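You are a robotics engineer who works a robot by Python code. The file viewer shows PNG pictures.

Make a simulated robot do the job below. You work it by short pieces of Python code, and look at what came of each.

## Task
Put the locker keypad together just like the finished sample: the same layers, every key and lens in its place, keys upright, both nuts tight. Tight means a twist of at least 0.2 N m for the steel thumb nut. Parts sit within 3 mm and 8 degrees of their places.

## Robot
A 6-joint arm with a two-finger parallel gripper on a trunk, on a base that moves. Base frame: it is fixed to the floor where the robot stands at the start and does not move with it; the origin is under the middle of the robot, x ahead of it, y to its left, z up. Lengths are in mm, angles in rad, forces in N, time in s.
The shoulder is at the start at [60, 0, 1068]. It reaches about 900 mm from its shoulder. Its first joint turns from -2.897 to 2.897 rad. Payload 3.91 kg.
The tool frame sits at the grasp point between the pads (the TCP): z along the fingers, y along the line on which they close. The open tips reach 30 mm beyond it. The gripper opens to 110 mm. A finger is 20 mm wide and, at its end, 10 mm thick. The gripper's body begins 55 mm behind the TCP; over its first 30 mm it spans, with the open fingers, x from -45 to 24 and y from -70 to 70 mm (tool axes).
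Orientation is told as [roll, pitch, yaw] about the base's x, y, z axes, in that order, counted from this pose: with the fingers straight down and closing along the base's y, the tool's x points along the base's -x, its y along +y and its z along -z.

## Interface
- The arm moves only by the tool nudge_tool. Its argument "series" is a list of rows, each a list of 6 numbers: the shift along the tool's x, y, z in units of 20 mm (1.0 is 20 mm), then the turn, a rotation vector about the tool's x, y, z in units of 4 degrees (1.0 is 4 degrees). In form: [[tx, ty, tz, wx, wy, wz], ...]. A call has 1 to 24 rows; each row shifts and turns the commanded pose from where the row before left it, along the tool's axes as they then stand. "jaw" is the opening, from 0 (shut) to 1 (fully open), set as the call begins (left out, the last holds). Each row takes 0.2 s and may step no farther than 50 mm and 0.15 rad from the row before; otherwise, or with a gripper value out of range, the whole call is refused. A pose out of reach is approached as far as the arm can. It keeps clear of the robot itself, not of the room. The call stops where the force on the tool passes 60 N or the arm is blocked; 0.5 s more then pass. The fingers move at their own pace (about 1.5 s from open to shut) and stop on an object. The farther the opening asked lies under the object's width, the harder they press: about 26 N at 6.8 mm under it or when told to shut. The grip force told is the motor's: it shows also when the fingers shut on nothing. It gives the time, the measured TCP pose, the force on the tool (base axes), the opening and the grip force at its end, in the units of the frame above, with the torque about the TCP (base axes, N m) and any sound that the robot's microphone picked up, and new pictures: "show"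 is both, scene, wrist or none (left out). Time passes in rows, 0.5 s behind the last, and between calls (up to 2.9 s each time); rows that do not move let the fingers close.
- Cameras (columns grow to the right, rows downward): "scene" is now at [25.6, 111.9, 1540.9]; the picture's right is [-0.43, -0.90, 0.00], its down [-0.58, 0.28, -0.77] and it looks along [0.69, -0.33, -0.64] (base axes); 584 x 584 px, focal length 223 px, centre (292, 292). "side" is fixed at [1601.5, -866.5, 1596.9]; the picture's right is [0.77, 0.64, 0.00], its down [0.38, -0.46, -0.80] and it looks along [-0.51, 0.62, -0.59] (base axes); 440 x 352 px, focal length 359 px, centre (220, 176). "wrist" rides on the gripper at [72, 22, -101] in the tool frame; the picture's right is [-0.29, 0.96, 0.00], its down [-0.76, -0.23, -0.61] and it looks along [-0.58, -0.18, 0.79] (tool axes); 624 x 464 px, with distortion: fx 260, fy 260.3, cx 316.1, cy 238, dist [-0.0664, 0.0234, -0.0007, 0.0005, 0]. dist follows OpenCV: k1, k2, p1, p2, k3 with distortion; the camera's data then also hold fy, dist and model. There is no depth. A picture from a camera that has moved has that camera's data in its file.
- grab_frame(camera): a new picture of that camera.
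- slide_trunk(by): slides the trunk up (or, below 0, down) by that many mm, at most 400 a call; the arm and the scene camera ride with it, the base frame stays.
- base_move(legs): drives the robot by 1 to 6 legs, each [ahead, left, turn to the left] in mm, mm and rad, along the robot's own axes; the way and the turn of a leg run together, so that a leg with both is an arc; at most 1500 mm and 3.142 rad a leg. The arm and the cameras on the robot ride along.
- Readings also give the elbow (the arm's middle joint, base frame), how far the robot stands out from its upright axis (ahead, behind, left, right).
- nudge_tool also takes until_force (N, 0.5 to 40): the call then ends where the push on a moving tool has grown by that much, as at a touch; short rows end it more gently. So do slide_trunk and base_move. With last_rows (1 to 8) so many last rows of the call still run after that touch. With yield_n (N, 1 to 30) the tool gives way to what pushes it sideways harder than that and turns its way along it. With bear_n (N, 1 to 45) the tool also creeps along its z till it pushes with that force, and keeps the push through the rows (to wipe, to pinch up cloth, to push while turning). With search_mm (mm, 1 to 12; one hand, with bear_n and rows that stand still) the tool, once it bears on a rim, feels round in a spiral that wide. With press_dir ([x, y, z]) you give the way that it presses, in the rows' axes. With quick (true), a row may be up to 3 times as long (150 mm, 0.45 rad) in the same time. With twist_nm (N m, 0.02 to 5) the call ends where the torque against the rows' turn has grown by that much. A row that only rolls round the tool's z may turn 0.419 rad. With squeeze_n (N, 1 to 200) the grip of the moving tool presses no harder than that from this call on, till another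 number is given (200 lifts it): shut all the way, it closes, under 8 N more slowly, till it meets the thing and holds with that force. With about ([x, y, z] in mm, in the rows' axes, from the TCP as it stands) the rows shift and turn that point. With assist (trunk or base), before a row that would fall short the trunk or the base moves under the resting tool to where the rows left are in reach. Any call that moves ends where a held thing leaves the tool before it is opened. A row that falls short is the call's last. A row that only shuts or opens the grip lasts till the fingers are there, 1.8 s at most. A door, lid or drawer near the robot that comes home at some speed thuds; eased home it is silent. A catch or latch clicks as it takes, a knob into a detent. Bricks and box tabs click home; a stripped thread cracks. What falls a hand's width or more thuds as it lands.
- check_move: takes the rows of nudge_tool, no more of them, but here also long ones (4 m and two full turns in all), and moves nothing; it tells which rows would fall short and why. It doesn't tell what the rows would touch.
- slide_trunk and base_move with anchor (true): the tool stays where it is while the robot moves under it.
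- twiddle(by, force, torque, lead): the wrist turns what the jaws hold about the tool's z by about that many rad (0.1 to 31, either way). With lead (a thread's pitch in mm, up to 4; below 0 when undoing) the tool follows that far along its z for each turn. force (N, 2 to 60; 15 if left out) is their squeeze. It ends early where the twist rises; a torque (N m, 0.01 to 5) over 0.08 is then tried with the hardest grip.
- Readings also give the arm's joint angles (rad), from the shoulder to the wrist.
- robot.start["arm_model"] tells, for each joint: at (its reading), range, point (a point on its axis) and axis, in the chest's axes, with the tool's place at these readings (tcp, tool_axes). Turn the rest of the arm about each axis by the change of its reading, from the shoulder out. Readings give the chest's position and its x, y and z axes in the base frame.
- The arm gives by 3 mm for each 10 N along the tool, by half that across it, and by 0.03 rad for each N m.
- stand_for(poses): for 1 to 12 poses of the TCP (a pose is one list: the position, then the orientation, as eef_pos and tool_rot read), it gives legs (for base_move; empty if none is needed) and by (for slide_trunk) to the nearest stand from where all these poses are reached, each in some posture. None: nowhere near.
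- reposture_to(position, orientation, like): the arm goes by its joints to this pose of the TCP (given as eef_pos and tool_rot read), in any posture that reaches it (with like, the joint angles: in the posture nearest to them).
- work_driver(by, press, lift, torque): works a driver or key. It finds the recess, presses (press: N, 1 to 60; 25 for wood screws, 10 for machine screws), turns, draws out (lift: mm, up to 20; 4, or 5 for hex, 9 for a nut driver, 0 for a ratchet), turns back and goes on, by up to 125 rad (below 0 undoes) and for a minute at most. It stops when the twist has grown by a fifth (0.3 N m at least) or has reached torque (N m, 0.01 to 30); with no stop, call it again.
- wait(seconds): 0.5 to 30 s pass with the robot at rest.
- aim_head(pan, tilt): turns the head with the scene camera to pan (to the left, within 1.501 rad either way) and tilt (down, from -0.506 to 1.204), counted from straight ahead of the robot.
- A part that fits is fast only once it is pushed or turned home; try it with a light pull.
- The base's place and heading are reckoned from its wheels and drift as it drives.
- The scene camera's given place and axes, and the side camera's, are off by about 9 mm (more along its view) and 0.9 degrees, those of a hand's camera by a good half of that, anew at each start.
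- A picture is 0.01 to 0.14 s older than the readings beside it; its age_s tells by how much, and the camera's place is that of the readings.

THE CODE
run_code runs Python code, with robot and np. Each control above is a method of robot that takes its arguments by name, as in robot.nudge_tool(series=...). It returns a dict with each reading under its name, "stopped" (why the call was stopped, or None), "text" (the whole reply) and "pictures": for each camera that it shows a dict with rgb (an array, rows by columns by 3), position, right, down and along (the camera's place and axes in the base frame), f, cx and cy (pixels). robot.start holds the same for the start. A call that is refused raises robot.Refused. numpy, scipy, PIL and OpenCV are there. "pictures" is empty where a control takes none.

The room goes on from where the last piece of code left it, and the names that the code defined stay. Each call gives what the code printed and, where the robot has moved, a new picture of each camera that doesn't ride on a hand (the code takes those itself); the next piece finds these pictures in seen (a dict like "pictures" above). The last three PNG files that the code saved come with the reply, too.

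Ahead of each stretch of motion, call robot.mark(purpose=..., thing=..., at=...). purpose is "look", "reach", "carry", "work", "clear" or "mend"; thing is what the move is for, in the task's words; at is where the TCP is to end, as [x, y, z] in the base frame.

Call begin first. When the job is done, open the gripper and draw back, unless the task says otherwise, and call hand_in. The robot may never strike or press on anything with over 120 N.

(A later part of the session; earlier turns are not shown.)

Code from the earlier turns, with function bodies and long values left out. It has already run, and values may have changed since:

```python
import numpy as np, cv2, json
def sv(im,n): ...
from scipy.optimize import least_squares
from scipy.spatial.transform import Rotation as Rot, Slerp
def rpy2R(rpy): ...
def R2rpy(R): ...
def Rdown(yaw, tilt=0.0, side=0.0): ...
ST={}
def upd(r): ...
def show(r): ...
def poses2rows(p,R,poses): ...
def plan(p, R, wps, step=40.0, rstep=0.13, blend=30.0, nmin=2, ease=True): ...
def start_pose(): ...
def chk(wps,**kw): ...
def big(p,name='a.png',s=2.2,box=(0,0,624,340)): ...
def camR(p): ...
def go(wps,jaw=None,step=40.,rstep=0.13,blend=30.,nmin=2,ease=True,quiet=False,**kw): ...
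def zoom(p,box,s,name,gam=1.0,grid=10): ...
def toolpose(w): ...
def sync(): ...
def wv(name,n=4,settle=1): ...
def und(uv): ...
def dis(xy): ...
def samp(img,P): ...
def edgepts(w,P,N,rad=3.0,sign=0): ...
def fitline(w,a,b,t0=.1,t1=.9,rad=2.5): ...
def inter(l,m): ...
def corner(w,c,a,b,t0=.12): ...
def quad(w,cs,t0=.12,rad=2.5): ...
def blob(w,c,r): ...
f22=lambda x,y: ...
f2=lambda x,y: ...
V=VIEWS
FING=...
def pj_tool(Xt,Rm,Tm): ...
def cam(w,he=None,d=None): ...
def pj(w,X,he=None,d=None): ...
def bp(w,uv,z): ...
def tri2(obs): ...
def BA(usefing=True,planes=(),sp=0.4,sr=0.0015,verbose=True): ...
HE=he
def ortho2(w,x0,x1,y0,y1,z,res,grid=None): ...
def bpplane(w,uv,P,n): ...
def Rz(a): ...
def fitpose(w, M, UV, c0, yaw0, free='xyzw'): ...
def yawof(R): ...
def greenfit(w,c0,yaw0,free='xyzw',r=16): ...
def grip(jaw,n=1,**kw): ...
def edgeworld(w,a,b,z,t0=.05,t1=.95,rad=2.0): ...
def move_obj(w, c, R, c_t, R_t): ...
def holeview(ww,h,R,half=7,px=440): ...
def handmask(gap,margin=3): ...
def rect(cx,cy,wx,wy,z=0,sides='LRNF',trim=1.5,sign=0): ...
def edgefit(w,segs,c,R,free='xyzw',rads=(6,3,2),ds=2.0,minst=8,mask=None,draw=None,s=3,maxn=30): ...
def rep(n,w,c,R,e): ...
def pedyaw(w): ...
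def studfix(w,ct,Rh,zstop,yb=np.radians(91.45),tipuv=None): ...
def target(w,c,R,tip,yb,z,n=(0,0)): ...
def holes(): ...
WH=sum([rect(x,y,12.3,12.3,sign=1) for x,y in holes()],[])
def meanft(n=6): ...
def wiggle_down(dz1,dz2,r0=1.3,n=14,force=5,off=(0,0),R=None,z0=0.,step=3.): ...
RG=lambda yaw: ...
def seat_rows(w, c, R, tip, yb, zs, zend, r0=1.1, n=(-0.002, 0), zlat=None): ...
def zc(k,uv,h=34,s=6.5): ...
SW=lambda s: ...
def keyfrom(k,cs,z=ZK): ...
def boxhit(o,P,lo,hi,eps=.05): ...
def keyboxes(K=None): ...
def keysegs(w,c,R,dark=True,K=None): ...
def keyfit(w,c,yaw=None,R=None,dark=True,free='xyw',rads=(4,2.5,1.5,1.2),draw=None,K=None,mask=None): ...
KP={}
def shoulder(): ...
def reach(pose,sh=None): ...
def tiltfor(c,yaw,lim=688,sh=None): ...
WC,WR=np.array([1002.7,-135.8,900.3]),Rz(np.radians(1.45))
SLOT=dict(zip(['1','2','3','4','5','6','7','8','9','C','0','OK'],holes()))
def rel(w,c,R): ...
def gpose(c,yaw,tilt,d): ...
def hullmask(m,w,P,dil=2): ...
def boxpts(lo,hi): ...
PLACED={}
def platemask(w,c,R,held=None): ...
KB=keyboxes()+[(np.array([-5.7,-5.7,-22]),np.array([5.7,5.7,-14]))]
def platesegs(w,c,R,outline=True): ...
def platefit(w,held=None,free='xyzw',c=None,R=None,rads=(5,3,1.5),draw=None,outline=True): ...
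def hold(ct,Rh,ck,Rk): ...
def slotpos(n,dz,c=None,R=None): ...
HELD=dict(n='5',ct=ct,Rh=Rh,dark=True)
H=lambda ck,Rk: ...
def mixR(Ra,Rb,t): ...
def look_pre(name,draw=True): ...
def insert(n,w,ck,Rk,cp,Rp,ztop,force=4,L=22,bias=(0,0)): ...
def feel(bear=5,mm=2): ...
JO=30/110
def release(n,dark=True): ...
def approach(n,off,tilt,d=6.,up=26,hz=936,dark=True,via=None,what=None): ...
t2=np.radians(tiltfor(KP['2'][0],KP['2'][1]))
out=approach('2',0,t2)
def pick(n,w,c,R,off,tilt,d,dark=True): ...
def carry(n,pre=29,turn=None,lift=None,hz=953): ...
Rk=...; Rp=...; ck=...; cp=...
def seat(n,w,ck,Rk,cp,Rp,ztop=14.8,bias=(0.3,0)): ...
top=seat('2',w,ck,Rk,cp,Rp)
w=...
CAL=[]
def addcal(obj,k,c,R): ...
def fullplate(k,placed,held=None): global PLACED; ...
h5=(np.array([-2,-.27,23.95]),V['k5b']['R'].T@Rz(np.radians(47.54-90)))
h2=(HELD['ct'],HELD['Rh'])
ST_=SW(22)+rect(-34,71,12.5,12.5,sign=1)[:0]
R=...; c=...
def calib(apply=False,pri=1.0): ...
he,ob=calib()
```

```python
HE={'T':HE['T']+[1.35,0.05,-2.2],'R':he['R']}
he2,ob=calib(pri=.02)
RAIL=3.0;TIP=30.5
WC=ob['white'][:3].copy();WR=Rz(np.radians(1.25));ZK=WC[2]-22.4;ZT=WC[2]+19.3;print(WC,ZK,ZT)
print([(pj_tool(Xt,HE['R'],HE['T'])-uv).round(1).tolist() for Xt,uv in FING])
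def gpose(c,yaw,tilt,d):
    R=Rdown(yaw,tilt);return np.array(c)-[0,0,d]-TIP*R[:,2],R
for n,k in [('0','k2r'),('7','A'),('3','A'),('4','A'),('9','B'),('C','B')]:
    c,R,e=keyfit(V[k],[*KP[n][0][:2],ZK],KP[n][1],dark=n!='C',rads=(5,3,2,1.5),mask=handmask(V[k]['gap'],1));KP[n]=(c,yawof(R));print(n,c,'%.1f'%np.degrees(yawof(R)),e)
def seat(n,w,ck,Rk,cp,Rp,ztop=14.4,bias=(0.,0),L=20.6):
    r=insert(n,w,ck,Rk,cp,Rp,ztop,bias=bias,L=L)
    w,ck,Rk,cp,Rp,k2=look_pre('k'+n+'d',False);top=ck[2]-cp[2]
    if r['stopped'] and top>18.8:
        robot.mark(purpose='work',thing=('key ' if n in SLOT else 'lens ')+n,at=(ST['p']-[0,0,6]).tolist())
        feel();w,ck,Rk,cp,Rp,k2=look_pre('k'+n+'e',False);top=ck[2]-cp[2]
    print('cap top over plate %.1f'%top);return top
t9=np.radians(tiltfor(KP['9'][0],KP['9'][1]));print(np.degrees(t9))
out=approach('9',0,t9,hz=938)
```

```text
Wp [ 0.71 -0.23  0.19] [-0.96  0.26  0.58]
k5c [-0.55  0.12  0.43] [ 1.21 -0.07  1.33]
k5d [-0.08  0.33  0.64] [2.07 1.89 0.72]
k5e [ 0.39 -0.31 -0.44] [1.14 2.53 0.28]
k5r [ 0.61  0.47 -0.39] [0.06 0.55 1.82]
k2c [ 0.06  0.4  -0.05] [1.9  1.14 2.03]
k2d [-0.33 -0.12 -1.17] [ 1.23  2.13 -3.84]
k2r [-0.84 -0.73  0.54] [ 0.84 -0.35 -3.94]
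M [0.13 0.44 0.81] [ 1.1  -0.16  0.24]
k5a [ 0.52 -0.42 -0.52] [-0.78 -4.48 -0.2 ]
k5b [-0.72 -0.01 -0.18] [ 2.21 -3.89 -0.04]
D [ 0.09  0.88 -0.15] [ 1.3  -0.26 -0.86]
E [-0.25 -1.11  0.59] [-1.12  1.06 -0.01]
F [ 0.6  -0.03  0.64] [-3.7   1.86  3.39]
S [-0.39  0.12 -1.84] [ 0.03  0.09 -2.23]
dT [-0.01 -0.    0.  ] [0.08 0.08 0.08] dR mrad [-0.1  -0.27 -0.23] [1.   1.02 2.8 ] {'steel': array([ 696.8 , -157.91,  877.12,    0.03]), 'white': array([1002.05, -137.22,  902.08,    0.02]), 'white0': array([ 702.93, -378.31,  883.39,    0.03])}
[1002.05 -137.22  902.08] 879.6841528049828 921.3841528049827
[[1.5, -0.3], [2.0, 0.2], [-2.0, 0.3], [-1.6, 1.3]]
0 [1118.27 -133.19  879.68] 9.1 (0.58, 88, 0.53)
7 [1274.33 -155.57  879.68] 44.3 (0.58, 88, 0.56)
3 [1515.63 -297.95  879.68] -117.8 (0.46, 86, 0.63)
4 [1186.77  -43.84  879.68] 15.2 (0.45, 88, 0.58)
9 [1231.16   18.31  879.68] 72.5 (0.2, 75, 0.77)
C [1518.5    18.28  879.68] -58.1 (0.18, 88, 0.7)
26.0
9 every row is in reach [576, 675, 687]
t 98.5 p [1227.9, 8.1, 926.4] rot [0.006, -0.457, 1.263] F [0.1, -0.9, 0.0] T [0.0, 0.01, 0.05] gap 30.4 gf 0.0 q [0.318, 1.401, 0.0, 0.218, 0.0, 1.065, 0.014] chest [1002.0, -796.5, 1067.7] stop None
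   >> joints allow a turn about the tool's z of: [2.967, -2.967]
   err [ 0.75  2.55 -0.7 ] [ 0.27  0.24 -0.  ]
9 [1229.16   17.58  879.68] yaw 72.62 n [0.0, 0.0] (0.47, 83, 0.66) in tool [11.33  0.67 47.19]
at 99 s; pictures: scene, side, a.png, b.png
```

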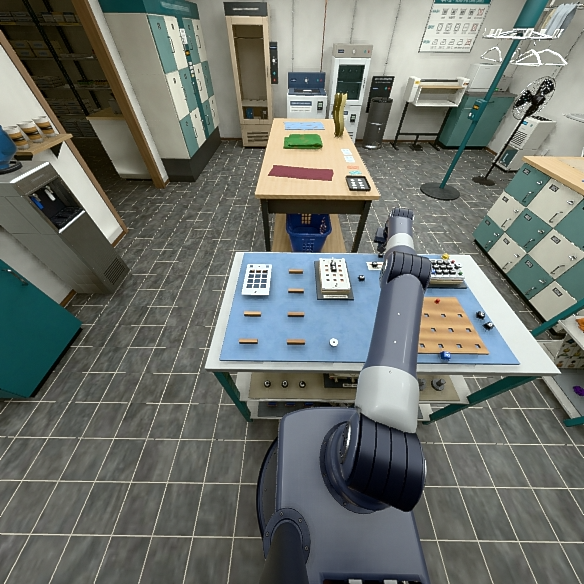

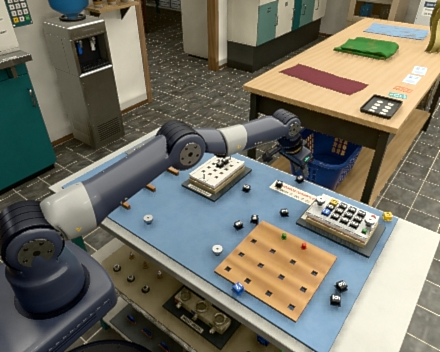

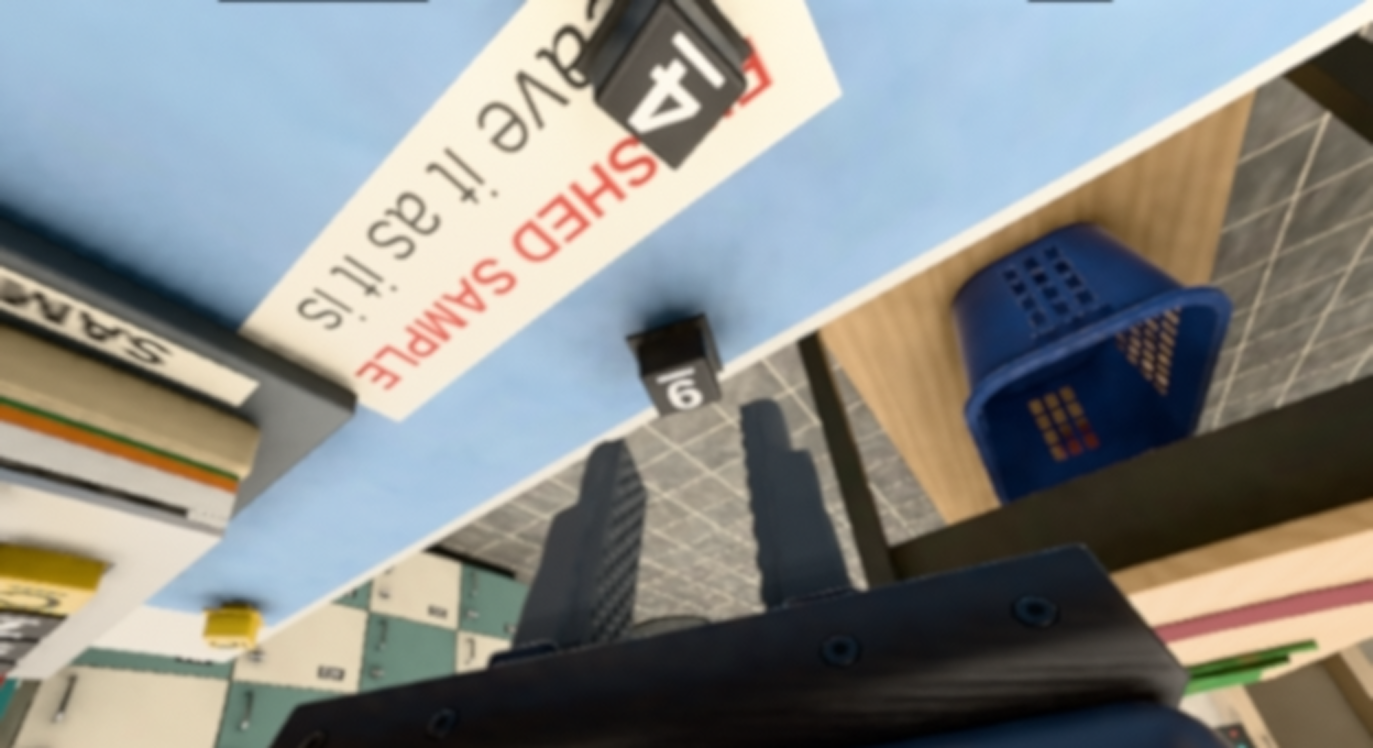

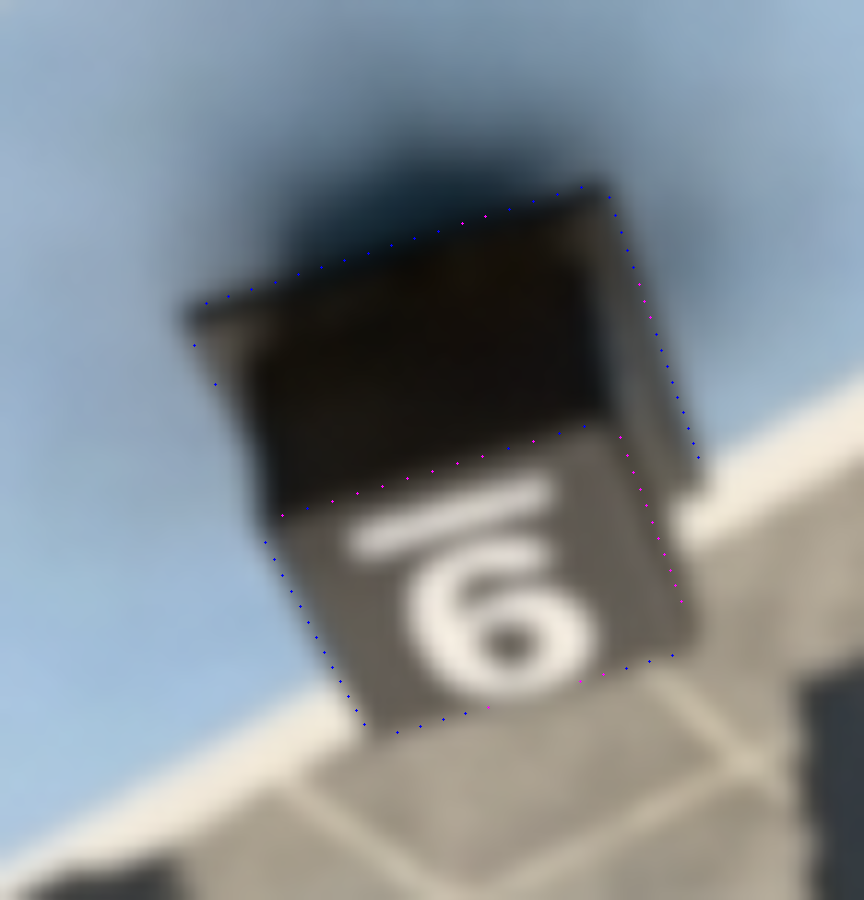

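```python
def platepose(k):
    o,C=cam(V[k]);_,_,t,Rc=[c for c in CAL if c[1]==k][0];return o+C@t,C@Rc
views=['k5r','k2c','k2d','k2r'];PP={k:platepose(k) for k in views}
x=np.array([0,0,14.6,0,9.5,11.5,14.0])
def segs_x(x,k):
    cp,Rp=PP[k];c=cp+Rp@[x[0],13.5+x[1],x[2]];R=Rp@Rz(x[3]/100);Kd=dict(a=x[4],f=x[5],h=x[6]-1.4,t=1.4);return c,R,Kd
def edges_x(x,k,tmpl):
    c,R,Kd=segs_x(x,k);out=[]
    for kind,(sx,sy,sz) in tmpl:
        out.append([sx*Kd['a'],sy*Kd['a'],0] if kind==0 else [sx*Kd['f'],sy*Kd['f'],-x[6]+sz])
    return np.array(out)@R.T+c
for it in range(4):
    DATA=[]
    for k in views:
        w_=V[k];c,R,Kd=segs_x(x,k);m=handmask(w_['gap'],1)
        for a,b,sg in keysegs(w_,c,R,True,Kd):
            t=np.linspace(0,1,10)[:,None];M=a+(b-a)*t;kind=0 if a[2]==0 else 1;s_=Kd['a'] if kind==0 else Kd['f']
            tm=[(kind,(p[0]/s_,p[1]/s_,0 if kind==0 else p[2]+x[6])) for p in M]
            P=pj(w_,M@R.T+c);d=(b-a)/np.linalg.norm(b-a);T=pj(w_,(M+.1*d)@R.T+c)-P;T/=np.linalg.norm(T,axis=1)[:,None];N=np.c_[-T[:,1],T[:,0]]
            N*=np.sign(((pj(w_,(M+.1*np.array([d[1],-d[0],0]))@R.T+c)-P)*N).sum(1))[:,None]
            Q,st,_=edgepts(w_,P,N,1.5,sg);ok=(st>8)&(m[P[:,1].round().astype(int),P[:,0].round().astype(int)]==0)
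            if ok.any(): DATA.append((k,[tm[i] for i in np.where(ok)[0]],Q[ok],N[ok],kind,sg))
    f=lambda x:np.concatenate([((pj(V[k],edges_x(x,k,tm))-Q)*N).sum(1) for k,tm,Q,N,_,_ in DATA]+[x[:2]/.5])
    s=least_squares(f,x,loss='cauchy',f_scale=.3);x=s.x
print(x,np.median(np.abs(s.fun)))
for k,tm,Q,N,kind,sg in DATA: print(k,kind,sg,np.array(tm[len(tm)//2][1]).round(1),len(Q),((pj(V[k],edges_x(x,k,tm))-Q)*N).sum(1).mean().round(2))
```

```text
[-0.37  0.1  16.62  0.5   8.95 11.67 16.14] 0.08766449754972169
k5r 0 -1 [ 0.3 -1.   0. ] 8 0.97
k5r 1 1 [ 0.3 -1.   0. ] 8 -0.08
k5r 0 -1 [ 1.  -0.8  0. ] 1 0.84
k5r 1 1 [1.  0.1 0. ] 10 0.03
k5r 0 1 [-0.1  1.   0. ] 10 0.07
k5r 1 1 [0.6 1.  1.4] 10 -0.01
k5r 0 1 [-1.  -0.1  0. ] 10 1.71
k2c 0 -1 [ 0.1 -1.   0. ] 9 -0.25
k2c 1 1 [ 0.1 -1.   0. ] 10 0.02
k2c 0 1 [1.  0.1 0. ] 10 -0.07
k2c 1 1 [ 1.  -0.7  1.4] 10 0.04
k2c 0 1 [0.3 1.  0. ] 6 1.35
k2c 0 -1 [-1.  -0.5  0. ] 2 0.18
k2c 1 1 [-1.  -0.1  0. ] 10 0.05
k2d 0 -1 [ 0.1 -1.   0. ] 9 -0.45
k2d 1 1 [ 0.1 -1.   0. ] 10 -0.04
k2d 0 1 [ 1.  -0.1  0. ] 9 0.01
k2d 1 1 [ 1.  -0.7  1.4] 10 -0.06
k2d 0 -1 [-1.  -0.3  0. ] 8 -0.33
k2d 1 1 [-1.  -0.1  0. ] 10 0.05
k2r 0 -1 [ 0.1 -1.   0. ] 9 -0.4
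k2r 1 1 [ 0.1 -1.   0. ] 10 -0.03
k2r 0 1 [1.  0.1 0. ] 10 -0.03
k2r 1 1 [ 1.  -0.7  1.4] 10 0.01
k2r 0 1 [0.8 1.  0. ] 1 0.6
k2r 0 -1 [-1.  -0.1  0. ] 10 -0.47
k2r 1 1 [-1.  -0.1  0. ] 10 -0.03
at 99 s; pictures: none, as the robot has not moved
```

```python
D2=[d for d in DATA if d[4]==1 or abs(d[1][0][1][0])>.99]
for afix in (None,9.5):
    f=lambda x:np.concatenate([((pj(V[k],edges_x(x,k,tm))-Q)*N).sum(1) for k,tm,Q,N,_,_ in D2]+[x[:2]/.5]+([[(x[4]-afix)*30]] if afix else []))
    s=least_squares(f,x,loss='soft_l1',f_scale=.3);print(s.x,np.median(np.abs(s.fun)))
    print([(k,kind,float(((pj(V[k],edges_x(s.x,k,tm))-Q)*N).sum(1).mean().round(1))) for k,tm,Q,N,kind,sg in D2])
cp,Rp=PP['k2c'];c5=cp+Rp@[0,13.5,0]
a=np.hstack([holeview(V[k],PP[k][0]+PP[k][1]@[0,13.5,15.5],PP[k][1],14,440) for k in('k5r','k2c','k2r')]);sv(a,'a.png')
```

```text
[-0.29  0.1  15.51  0.53  9.13 11.66 15.08] 0.14349918034234715
[('k5r', 1, -0.1), ('k5r', 0, 2.6), ('k5r', 1, 0.2), ('k5r', 1, -0.0), ('k5r', 0, 0.5), ('k2c', 1, 0.0), ('k2c', 0, -0.2), ('k2c', 1, 0.2), ('k2c', 0, 0.6), ('k2c', 1, -0.1), ('k2d', 1, -0.0), ('k2d', 0, -0.2), ('k2d', 1, 0.1), ('k2d', 0, 0.2), ('k2d', 1, -0.1), ('k2r', 1, 0.0), ('k2r', 0, -0.2), ('k2r', 1, 0.1), ('k2r', 0, 0.0), ('k2r', 1, -0.2)]
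[-0.3   0.1  15.09  0.47  9.34 11.66 14.64] 0.108407186879018
[('k5r', 1, -0.1), ('k5r', 0, 3.4), ('k5r', 1, 0.2), ('k5r', 1, -0.0), ('k5r', 0, 0.2), ('k2c', 1, 0.0), ('k2c', 0, -0.0), ('k2c', 1, 0.1), ('k2c', 0, 1.1), ('k2c', 1, -0.1), ('k2d', 1, -0.0), ('k2d', 0, -0.0), ('k2d', 1, 0.0), ('k2d', 0, 0.7), ('k2d', 1, -0.1), ('k2r', 1, -0.0), ('k2r', 0, -0.1), ('k2r', 1, 0.1), ('k2r', 0, 0.6), ('k2r', 1, -0.2)]
at 99 s; pictures: a.png
```

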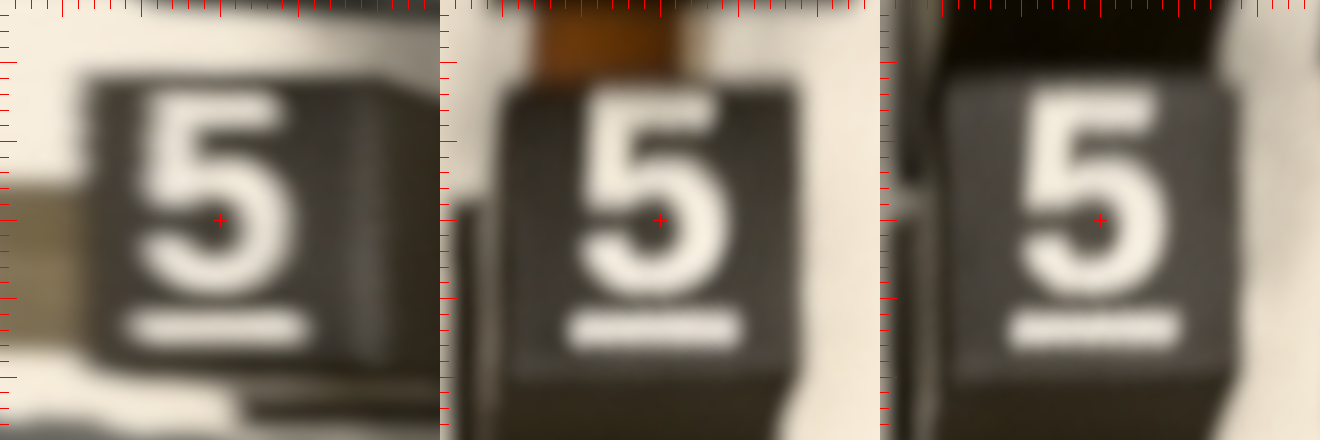

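```python
KEY=dict(a=9.5,f=11.65,h=13.1,t=1.4,s=6.5);ZK=880.2;SEAT=15.0
KB=keyboxes()+[(np.array([-6,-6,-21.]),np.array([6,6,-14.5]))]
_keysegs0=keysegs
MODE={'flange':False}
def keysegs(w,c,R,dark=True,K=None):
    s=_keysegs0(w,c,R,dark,K)
    if MODE['flange']: return [q for q in s if q[0][2]<0]
    return [q for q in s if q[0][2]<0 or abs(q[0][0]-q[1][0])<1e-6]
def flangefit(w,c,R,dark,rads,draw=None):
    MODE['flange']=True
    try:
        m=handmask(w['gap'],0);return keyfit(w,c,R=R,dark=dark,free='xy',rads=rads,draw=draw,mask=m)
    finally: MODE['flange']=False
YC=[]
def pick(n,w,c,R,off,tilt,d,dark=True):
    yaw=yawof(R)+np.radians(off);G=gpose(c,yaw,tilt,d)
    r=go([(G[0]+[0,0,d+4],G[1]),G],step=12,blend=4,until_force=5,quiet=True)
    if r['stopped']: show(r);return None
    r=grip(12/110);w1=wv('k'+n+'b')
    zs=np.array([w1['p'][2],r['eef_pos'][2],G[0][2],G[0][2]+w['eef'][0][2]-w['p'][2]]);dz=w1['p'][2]-zs.mean();print('z readings',zs-zs.mean())
    c0=w1['p']+w1['R']@(G[1].T@(c-G[0]));c0[2]=c[2]+dz
    Rk=Rz(np.arctan2(w1['R'][1,1],w1['R'][0,1])-np.pi/2-np.radians(off)-np.pi/2)
    c1,R1,e=flangefit(w1,c0,Rk,dark,(3,2,1.5,1.2),'c.png');rep('held',w1,c1,R1,e)
    ct,Rh=rel(w1,c1,R1);ct[1]=np.clip(ct[1],-.3,.3);HELD.update(n=n,ct=ct,Rh=Rh,dark=dark,c=c1,R=R1,off=off)
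    return abs(r['finger_gap']-18.7)<.8 and e[2]>.6
def look_pre(name,draw=True,refit=None):
    w=wv(name);ck=w['p']+w['R']@HELD['ct'];Rk=w['R']@HELD['Rh']
    cp,Rp,e=platefit(w,(ck,Rk,HELD.get('boxes',KB)),draw='b.png' if draw else None);rep('plate',w,cp,Rp,e);w['plate']=(cp,Rp,e);k2=ck
    if draw and HELD['n'] in SLOT:
        k2,R2,e=flangefit(w,ck,Rk,HELD['dark'],(1.5,1.2,1.0),'c.png');d=w['R'].T@(k2-ck);print('key refit shift (tool)',d,e)
        if np.abs(d).max()<.8 and e[2]>.7: HELD['ct']=HELD['ct']+d*.7;ck=w['p']+w['R']@HELD['ct']
    b=ck+Rk@[0,0,-HELD.get('L',21)];print('in tool',HELD['ct'],'stem end rel. hole',(b-slotpos(HELD['n'],0,cp,Rp))@Rp,'yaw off %.2f'%np.degrees(yawof(Rk)-yawof(Rp)),'lean',Rk[:2,2].round(3).tolist())
    return w,ck,Rk,cp,Rp,k2
def seat(n,w,ck,Rk,cp,Rp,ztop=14.9,bias=(0.,0),L=21.0):
    r=insert(n,w,ck,Rk,cp,Rp,ztop,bias=bias,L=L)
    w,ck,Rk,cp,Rp,k2=look_pre('k'+n+'d',False);top=ck[2]-cp[2]
    if r['stopped'] and top>L-1.7:
        robot.mark(purpose='work',thing=('key ' if n in SLOT else 'lens ')+n,at=(ST['p']-[0,0,6]).tolist())
        feel();w,ck,Rk,cp,Rp,k2=look_pre('k'+n+'e',False);top=ck[2]-cp[2]
    print('cap top over plate %.1f'%top);return top
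def release(n,dark=True,jo=None):
    robot.mark(purpose='clear',thing=('key ' if n in SLOT else 'lens ')+n,at=(ST['p']+[0,0,25]).tolist())
    grip(jo or JO);w=wv('k'+n+'r');PLACED[n]=1
    cp,Rp,e=platefit(w,None,rads=(4,2,1.5));rep('plate',w,cp,Rp,e);w['plate']=(cp,Rp,e)
    sv(holeview(w,slotpos(n,15.3,cp,Rp),Rp,20,500),'c.png');big(w);return w
for n in KP: KP[n]=(np.r_[KP[n][0][:2],ZK],KP[n][1])
w=V['k9a']
c4,R4,e=keyfit(w,KP['4'][0],KP['4'][1],rads=(7,4,2,1.5));print('4',c4,np.degrees(yawof(R4)),e)
if e[2]>.6: KP['4']=(c4,yawof(R4))
c,R,e=keyfit(w,KP['9'][0],KP['9'][1],rads=(5,3,2,1.5));rep('9',w,c,R,e)
if pick('9',w,c,R,0,t9,6) and carry('9',hz=955):
    w,ck,Rk,cp,Rp,k2=look_pre('k9c');big(w)
```

```text
4 [1188.27  -46.53  880.2 ] 13.240499464996388 (0.31, 38, 0.68)
9 [1229.04   17.39  880.2 ] yaw 72.47 n [0.0, 0.0] (0.17, 61, 0.82) in tool [11.3   0.74 46.62]
t 100.6 p [1224.0, 4.4, 900.4] rot [-0.004, -0.454, 1.269] F [-0.1, 0.4, -0.1] T [-0.01, -0.02, -0.04] gap 19.3 gf 18.7 q [0.314, 1.412, 0.0, 0.274, -0.012, 1.0, 0.019] chest [1002.0, -796.5, 1067.7] stop None
   >> mean force: [0.17, 0.08, 0.26]
   >> joints allow a turn about the tool's z of: [2.967, -2.967]
z readings [ 0.49 -0.76  0.45 -0.19]
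held [1229.13   18.03  880.69] yaw 72.53 n [0.0, 0.0] (0.3, 24, 0.62) in tool [-3.09  0.23 24.81]
9 every row is in reach [684, 582, 503, 489]
t 102.9 p [1026.7, -164.4, 951.5] rot [-0.002, -0.457, 1.591] F [-0.4, 0.0, 0.0] T [-0.02, -0.01, -0.03] gap 19.2 gf 26.4 q [0.08, 0.75, 0.0, 1.438, 0.063, 0.496, -0.122] chest [1001.5, -797.0, 1067.7] stop None
   >> joints allow a turn about the tool's z of: [3.142, -2.793]
   err [-3.1  -0.65 -0.54] [ 0.22  0.08 -0.14]
plate [1001.82 -136.88  902.5 ] yaw 91.01 n [0.0, 0.0] (0.13, 161, 0.99) in tool [-4.39 25.72 56.7 ]
key refit shift (tool) [-0.54 -0.12  0.26] (0.36, 22, 0.73)
in tool [-3.46  0.15 25.  ] stem end rel. hole [-1.51 -1.23  7.12] yaw off 0.00 lean [0.001, -0.003]
at 103 s; pictures: scene, side, b.png, c.png, a.png
```

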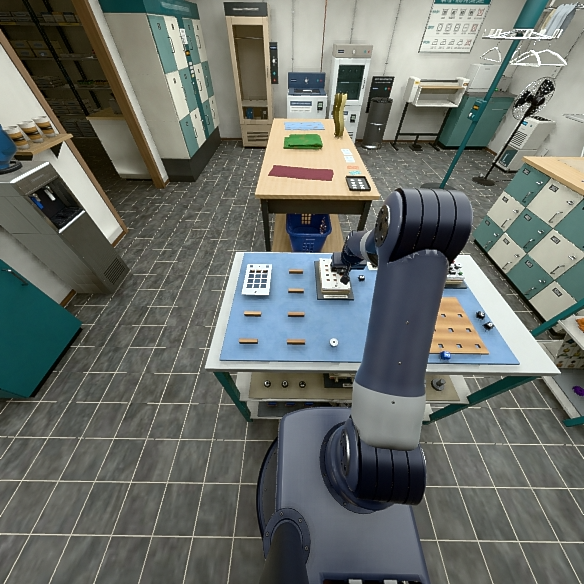

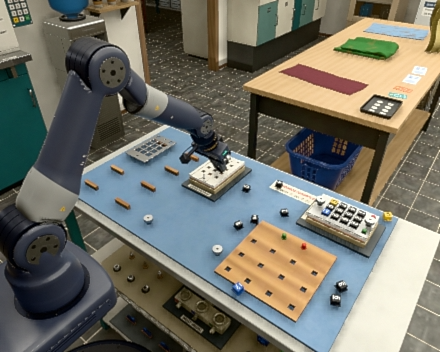

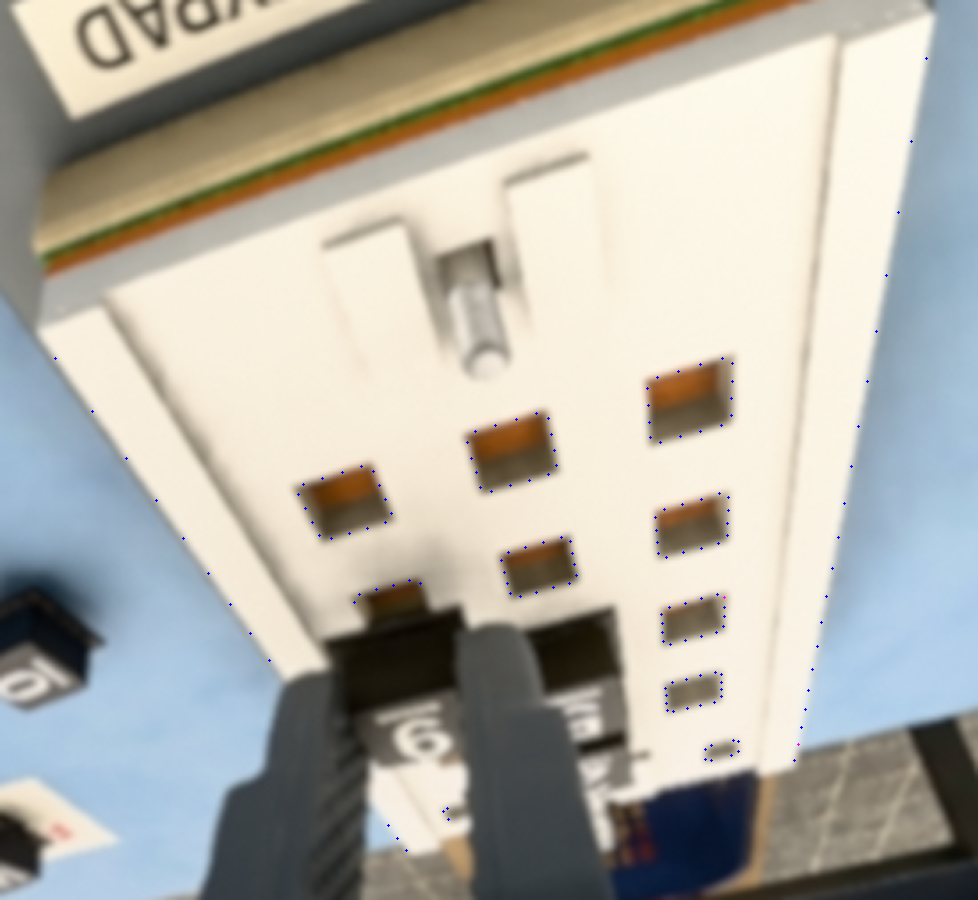

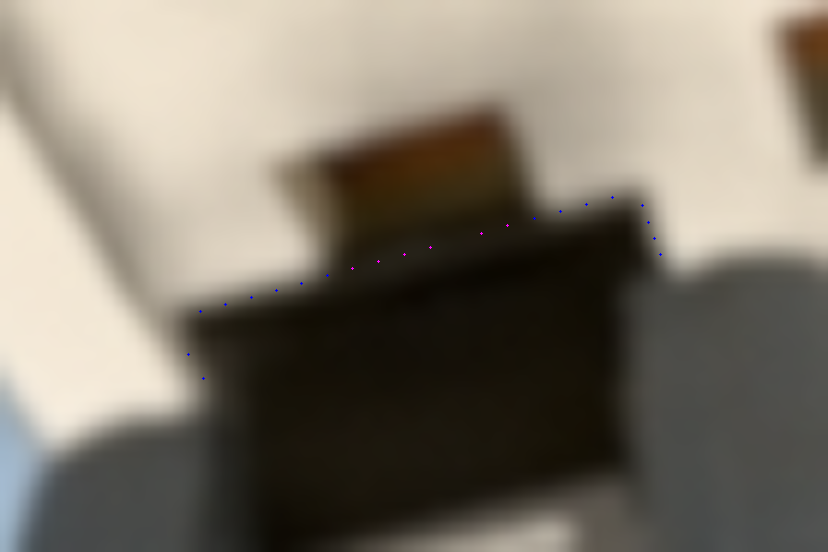

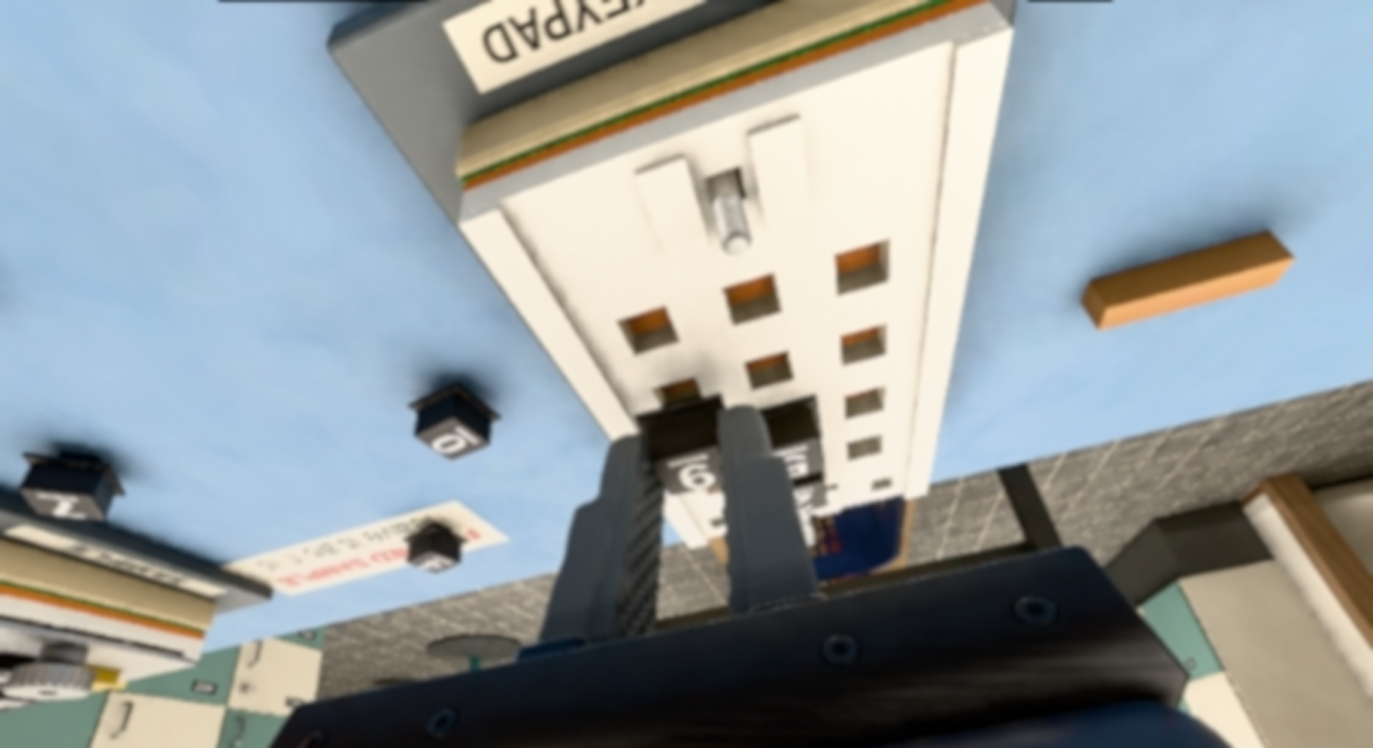

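```python
top=seat('9',w,ck,Rk,cp,Rp,ztop=15.5)
if top<17.5:
    w=release('9');big(w,'d.png')
```

```text
t 104.6 p [1029.1, -162.3, 944.9] rot [-0.004, -0.457, 1.592] F [0.9, 0.5, -0.5] T [0.0, -0.04, 0.03] gap 19.2 gf 26.3 q [0.084, 0.766, 0.0, 1.431, 0.065, 0.489, -0.129] chest [1001.5, -797.0, 1067.6] stop stopped in row 6: the force on the tool changed by as much as was asked; the commanded pose now lies on the row's line, as far along as the tool got
   >> joints allow a turn about the tool's z of: [3.142, -2.793]
   >> stopped in row 6: the force on the tool changed by as much as was asked; the commanded pose now lies on the row's line, as far along as the tool got
plate [1002.52 -136.64  903.16] yaw 91.03 n [0.0, 0.0] (0.16, 150, 0.97) in tool [-5.84 27.74 49.97]
in tool [-3.46  0.15 25.  ] stem end rel. hole [0.51 0.4  0.53] yaw off -0.07 lean [-0.002, -0.002]
t 107.7 p [1029.3, -162.0, 937.8] rot [-0.005, -0.458, 1.592] F [0.1, 0.1, 0.5] T [-0.01, -0.01, -0.04] gap 18.9 gf 26.0 q [0.082, 0.777, 0.0, 1.438, 0.065, 0.469, -0.129] chest [1001.5, -797.0, 1067.6] stop stopped in row 2: it sank and bears again, or is held from two sides; the commanded pose is now the measured one
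   >> mean force: [-0.85, -0.31, 3.4]
   >> joints allow a turn about the tool's z of: [3.142, -2.793]
   >> the tool went since the first touch: [-0.6, -0.1, -6.0]
   >> stopped in row 2: it sank and bears again, or is held from two sides; the commanded pose is now the measured one
plate [1002.65 -136.16  902.63] yaw 91.37 n [0.0, 0.0] (0.17, 147, 0.99) in tool [-9.05 27.24 44.5 ]
in tool [-3.46  0.15 25.  ] stem end rel. hole [-0.01 -0.16 -5.84] yaw off -0.27 lean [-0.002, -0.005]
cap top over plate 15.2
t 108.9 p [1030.6, -161.9, 938.1] rot [-0.007, -0.456, 1.592] F [0.5, 0.6, -0.2] T [-0.01, -0.03, -0.01] gap 30.3 gf 0.0 q [0.086, 0.778, 0.0, 1.436, 0.068, 0.471, -0.138] chest [1001.6, -797.0, 1067.7] stop None
   >> mean force: [-0.21, -0.34, 0.18]
   >> joints allow a turn about the tool's z of: [3.142, -2.793]
plate [1003.22 -135.98  902.73] yaw 91.40 n [0.0, 0.0] (0.15, 149, 0.99) in tool [-9.37 28.4  43.91]
at 109 s; pictures: scene, side, c.png, a.png, d.png
```

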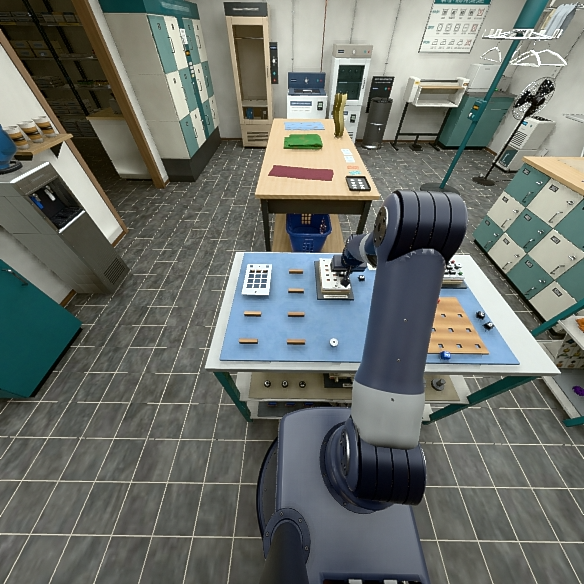

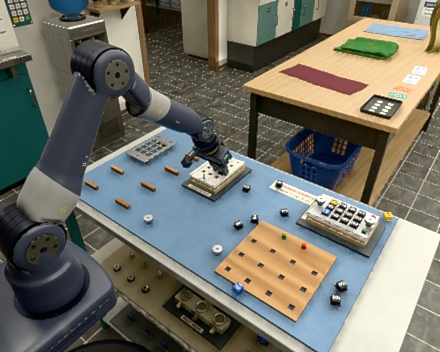

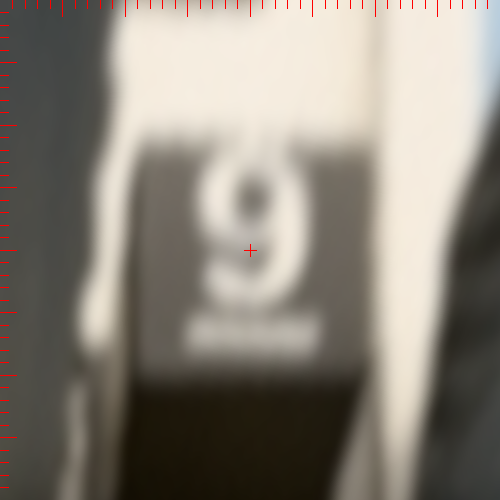

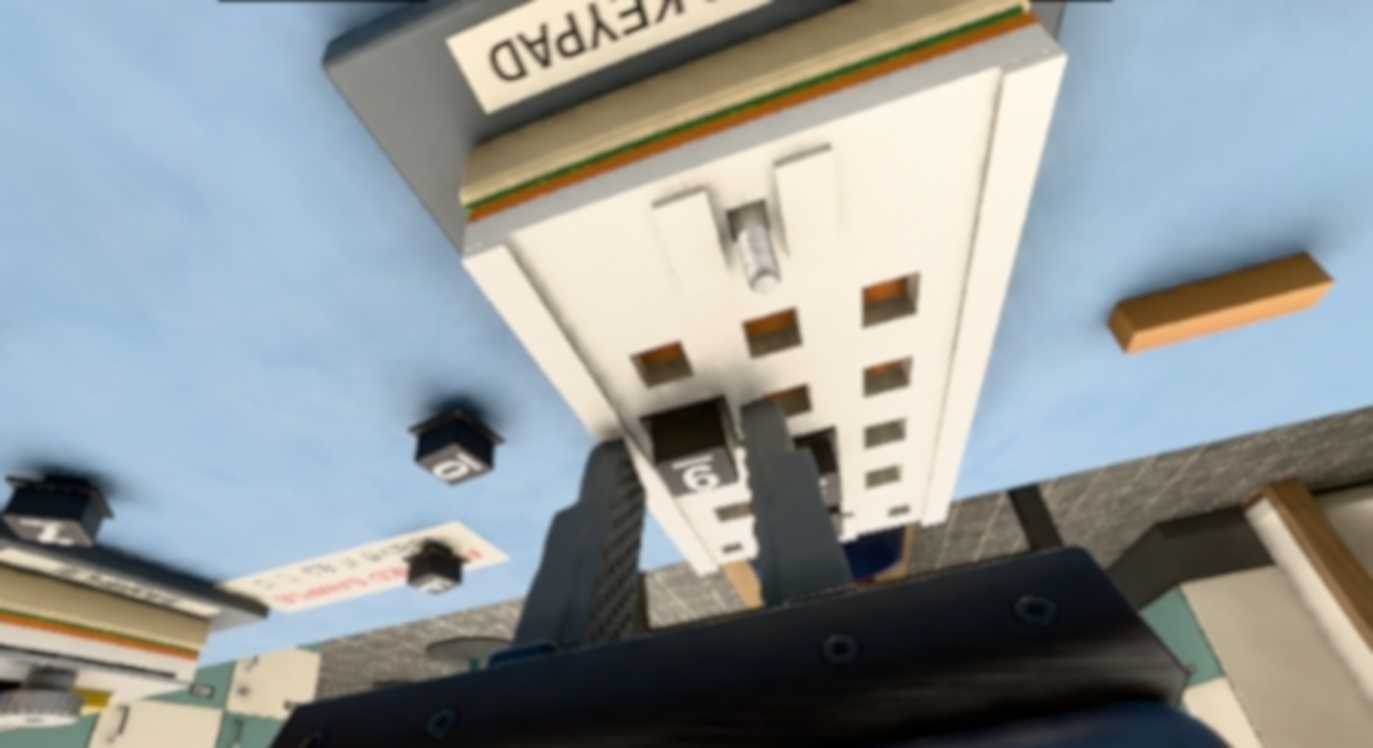

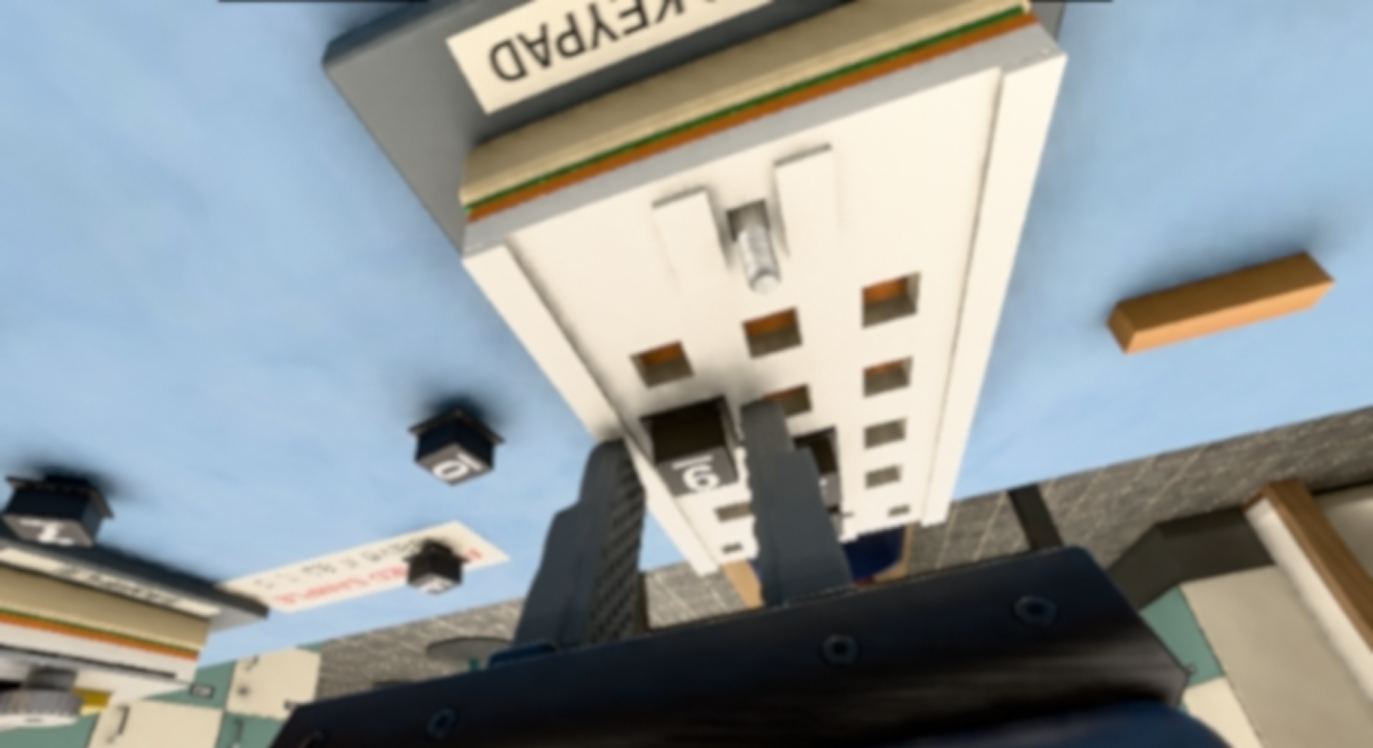

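```python
WC=np.array([1002.4,-136.7,902.3]);WR=Rz(np.radians(1.35))
t4=np.radians(tiltfor(KP['4'][0],KP['4'][1]+np.pi/2));print(np.degrees(t4))
out=approach('4',90,t4,hz=938)
```

```text
9.0
7 every row is in reach [492, 664, 687]
t 110.9 p [1187.7, -51.6, 929.5] rot [-0.004, -0.162, 1.802] F [0.4, -0.2, 0.1] T [-0.01, 0.01, 0.0] gap 30.3 gf 0.1 q [0.312, 1.34, 0.0, 0.281, 0.08, 1.377, -0.531] chest [1002.0, -796.6, 1067.7] stop None
   >> joints allow a turn about the tool's z of: [3.491, -2.443]
   err [-1.67 -0.43 -0.82] [ 0.33 -0.16 -0.03]
4 [1188.62  -46.99  880.2 ] yaw 13.84 n [0.0, 0.0] (0.21, 62, 0.9) in tool [ 3.4  -2.04 49.29]
at 111 s; pictures: scene, side, a.png, b.png
```

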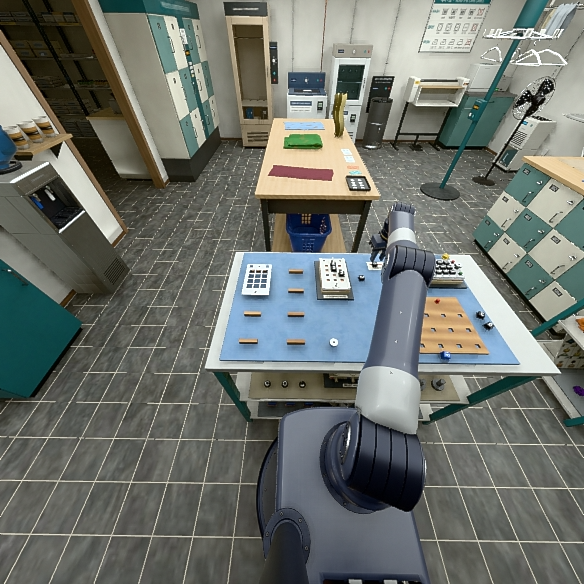

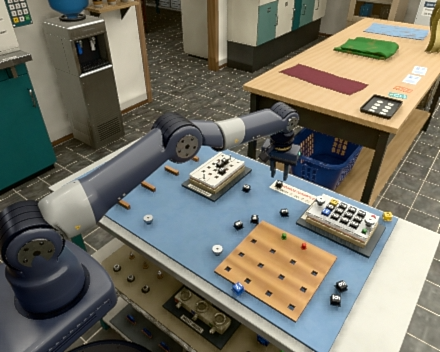

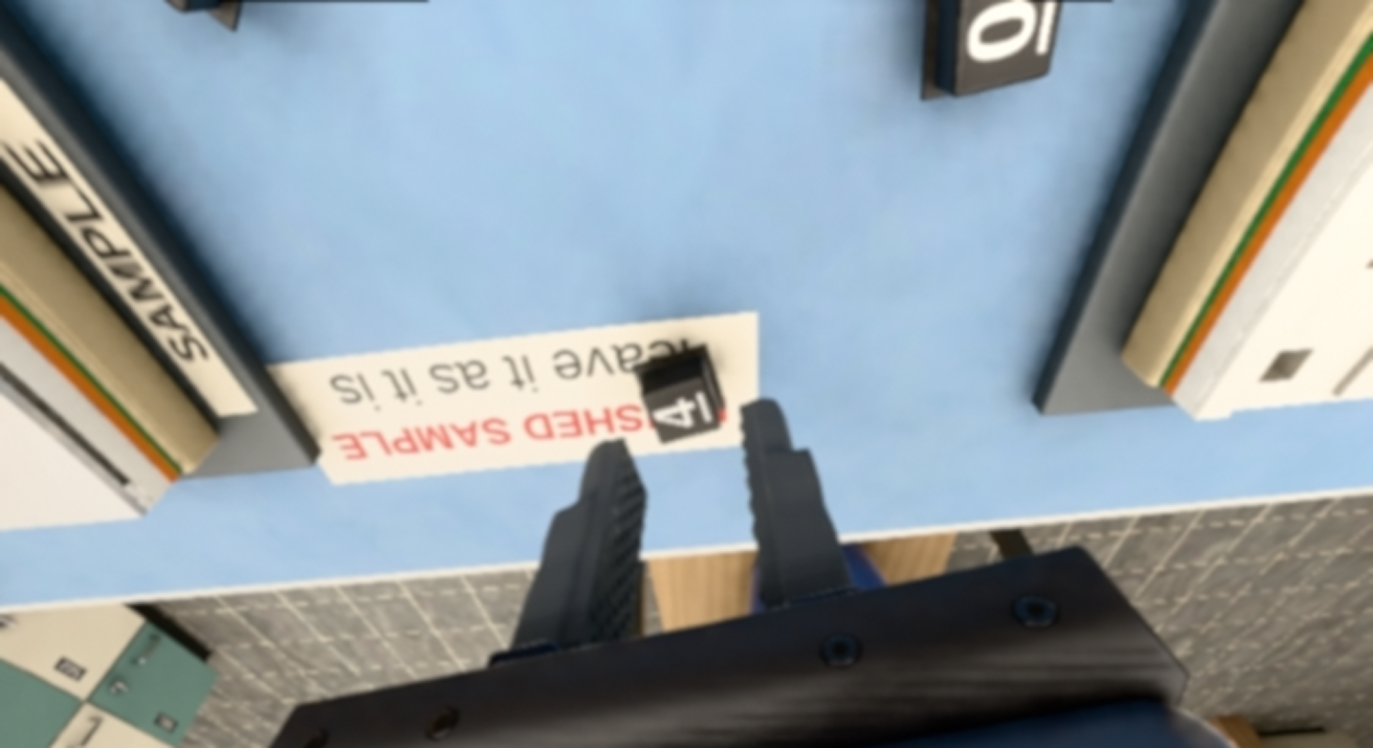

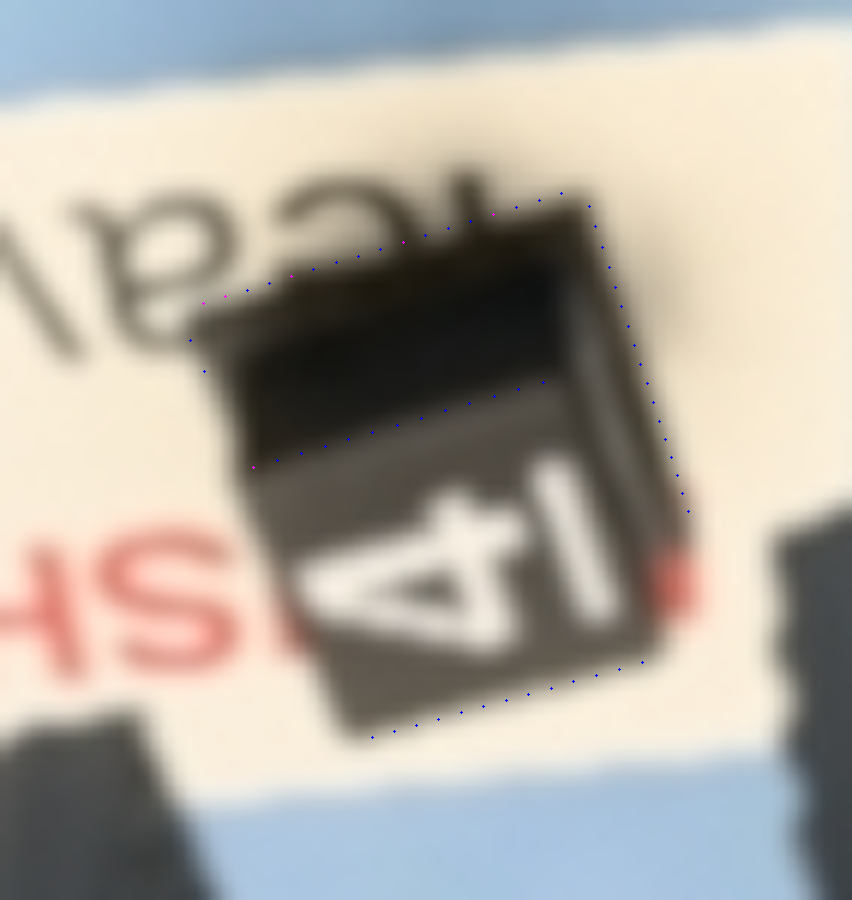

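```python
w,c,R,e=out
if pick('4',w,c,R,90,t4,6.5) and carry('4',hz=955):
    w,ck,Rk,cp,Rp,k2=look_pre('k4c');big(w)
```

```text
t 113.0 p [1191.1, -50.6, 903.3] rot [-0.002, -0.158, 1.813] F [-0.1, 0.1, 0.3] T [0.0, 0.0, -0.03] gap 19.3 gf 18.3 q [0.316, 1.377, 0.0, 0.284, 0.082, 1.342, -0.546] chest [1002.0, -796.5, 1067.7] stop None
   >> mean force: [0.21, -0.01, 0.12]
   >> joints allow a turn about the tool's z of: [3.491, -2.443]
z readings [-0.27 -0.29  0.23  0.33]
held [1189.8   -46.6   879.93] yaw 13.81 n [0.0, 0.0] (0.17, 23, 0.78) in tool [-0.99  0.12 23.85]
13 every row is in reach [685, 653, 627, 620]
t 116.0 p [976.9, -123.1, 957.6] rot [-0.001, -0.164, -3.123] F [0.3, 0.2, -0.8] T [-0.01, -0.02, 0.0] gap 18.8 gf 25.4 q [0.04, 1.04, 0.0, 0.799, 0.168, 1.307, -1.649] chest [1002.4, -796.1, 1068.3] stop None
   >> joints allow a turn about the tool's z of: [4.538, -1.222]
   err [-2.91  0.58  2.91] [-0.12  0.35 -0.29]
plate [1001.22 -135.36  902.6 ] yaw 91.30 n [0.0, 0.0] (0.11, 150, 1.0) in tool [31.61 13.29 50.29]
key refit shift (tool) [ 0.01 -0.07 -0.  ] (0.13, 23, 1.0)
in tool [-0.99  0.07 23.84] stem end rel. hole [-0.91 -0.18 10.38] yaw off -0.38 lean [0.004, 0.0]
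at 116 s; pictures: scene, side, b.png, c.png, a.png
```

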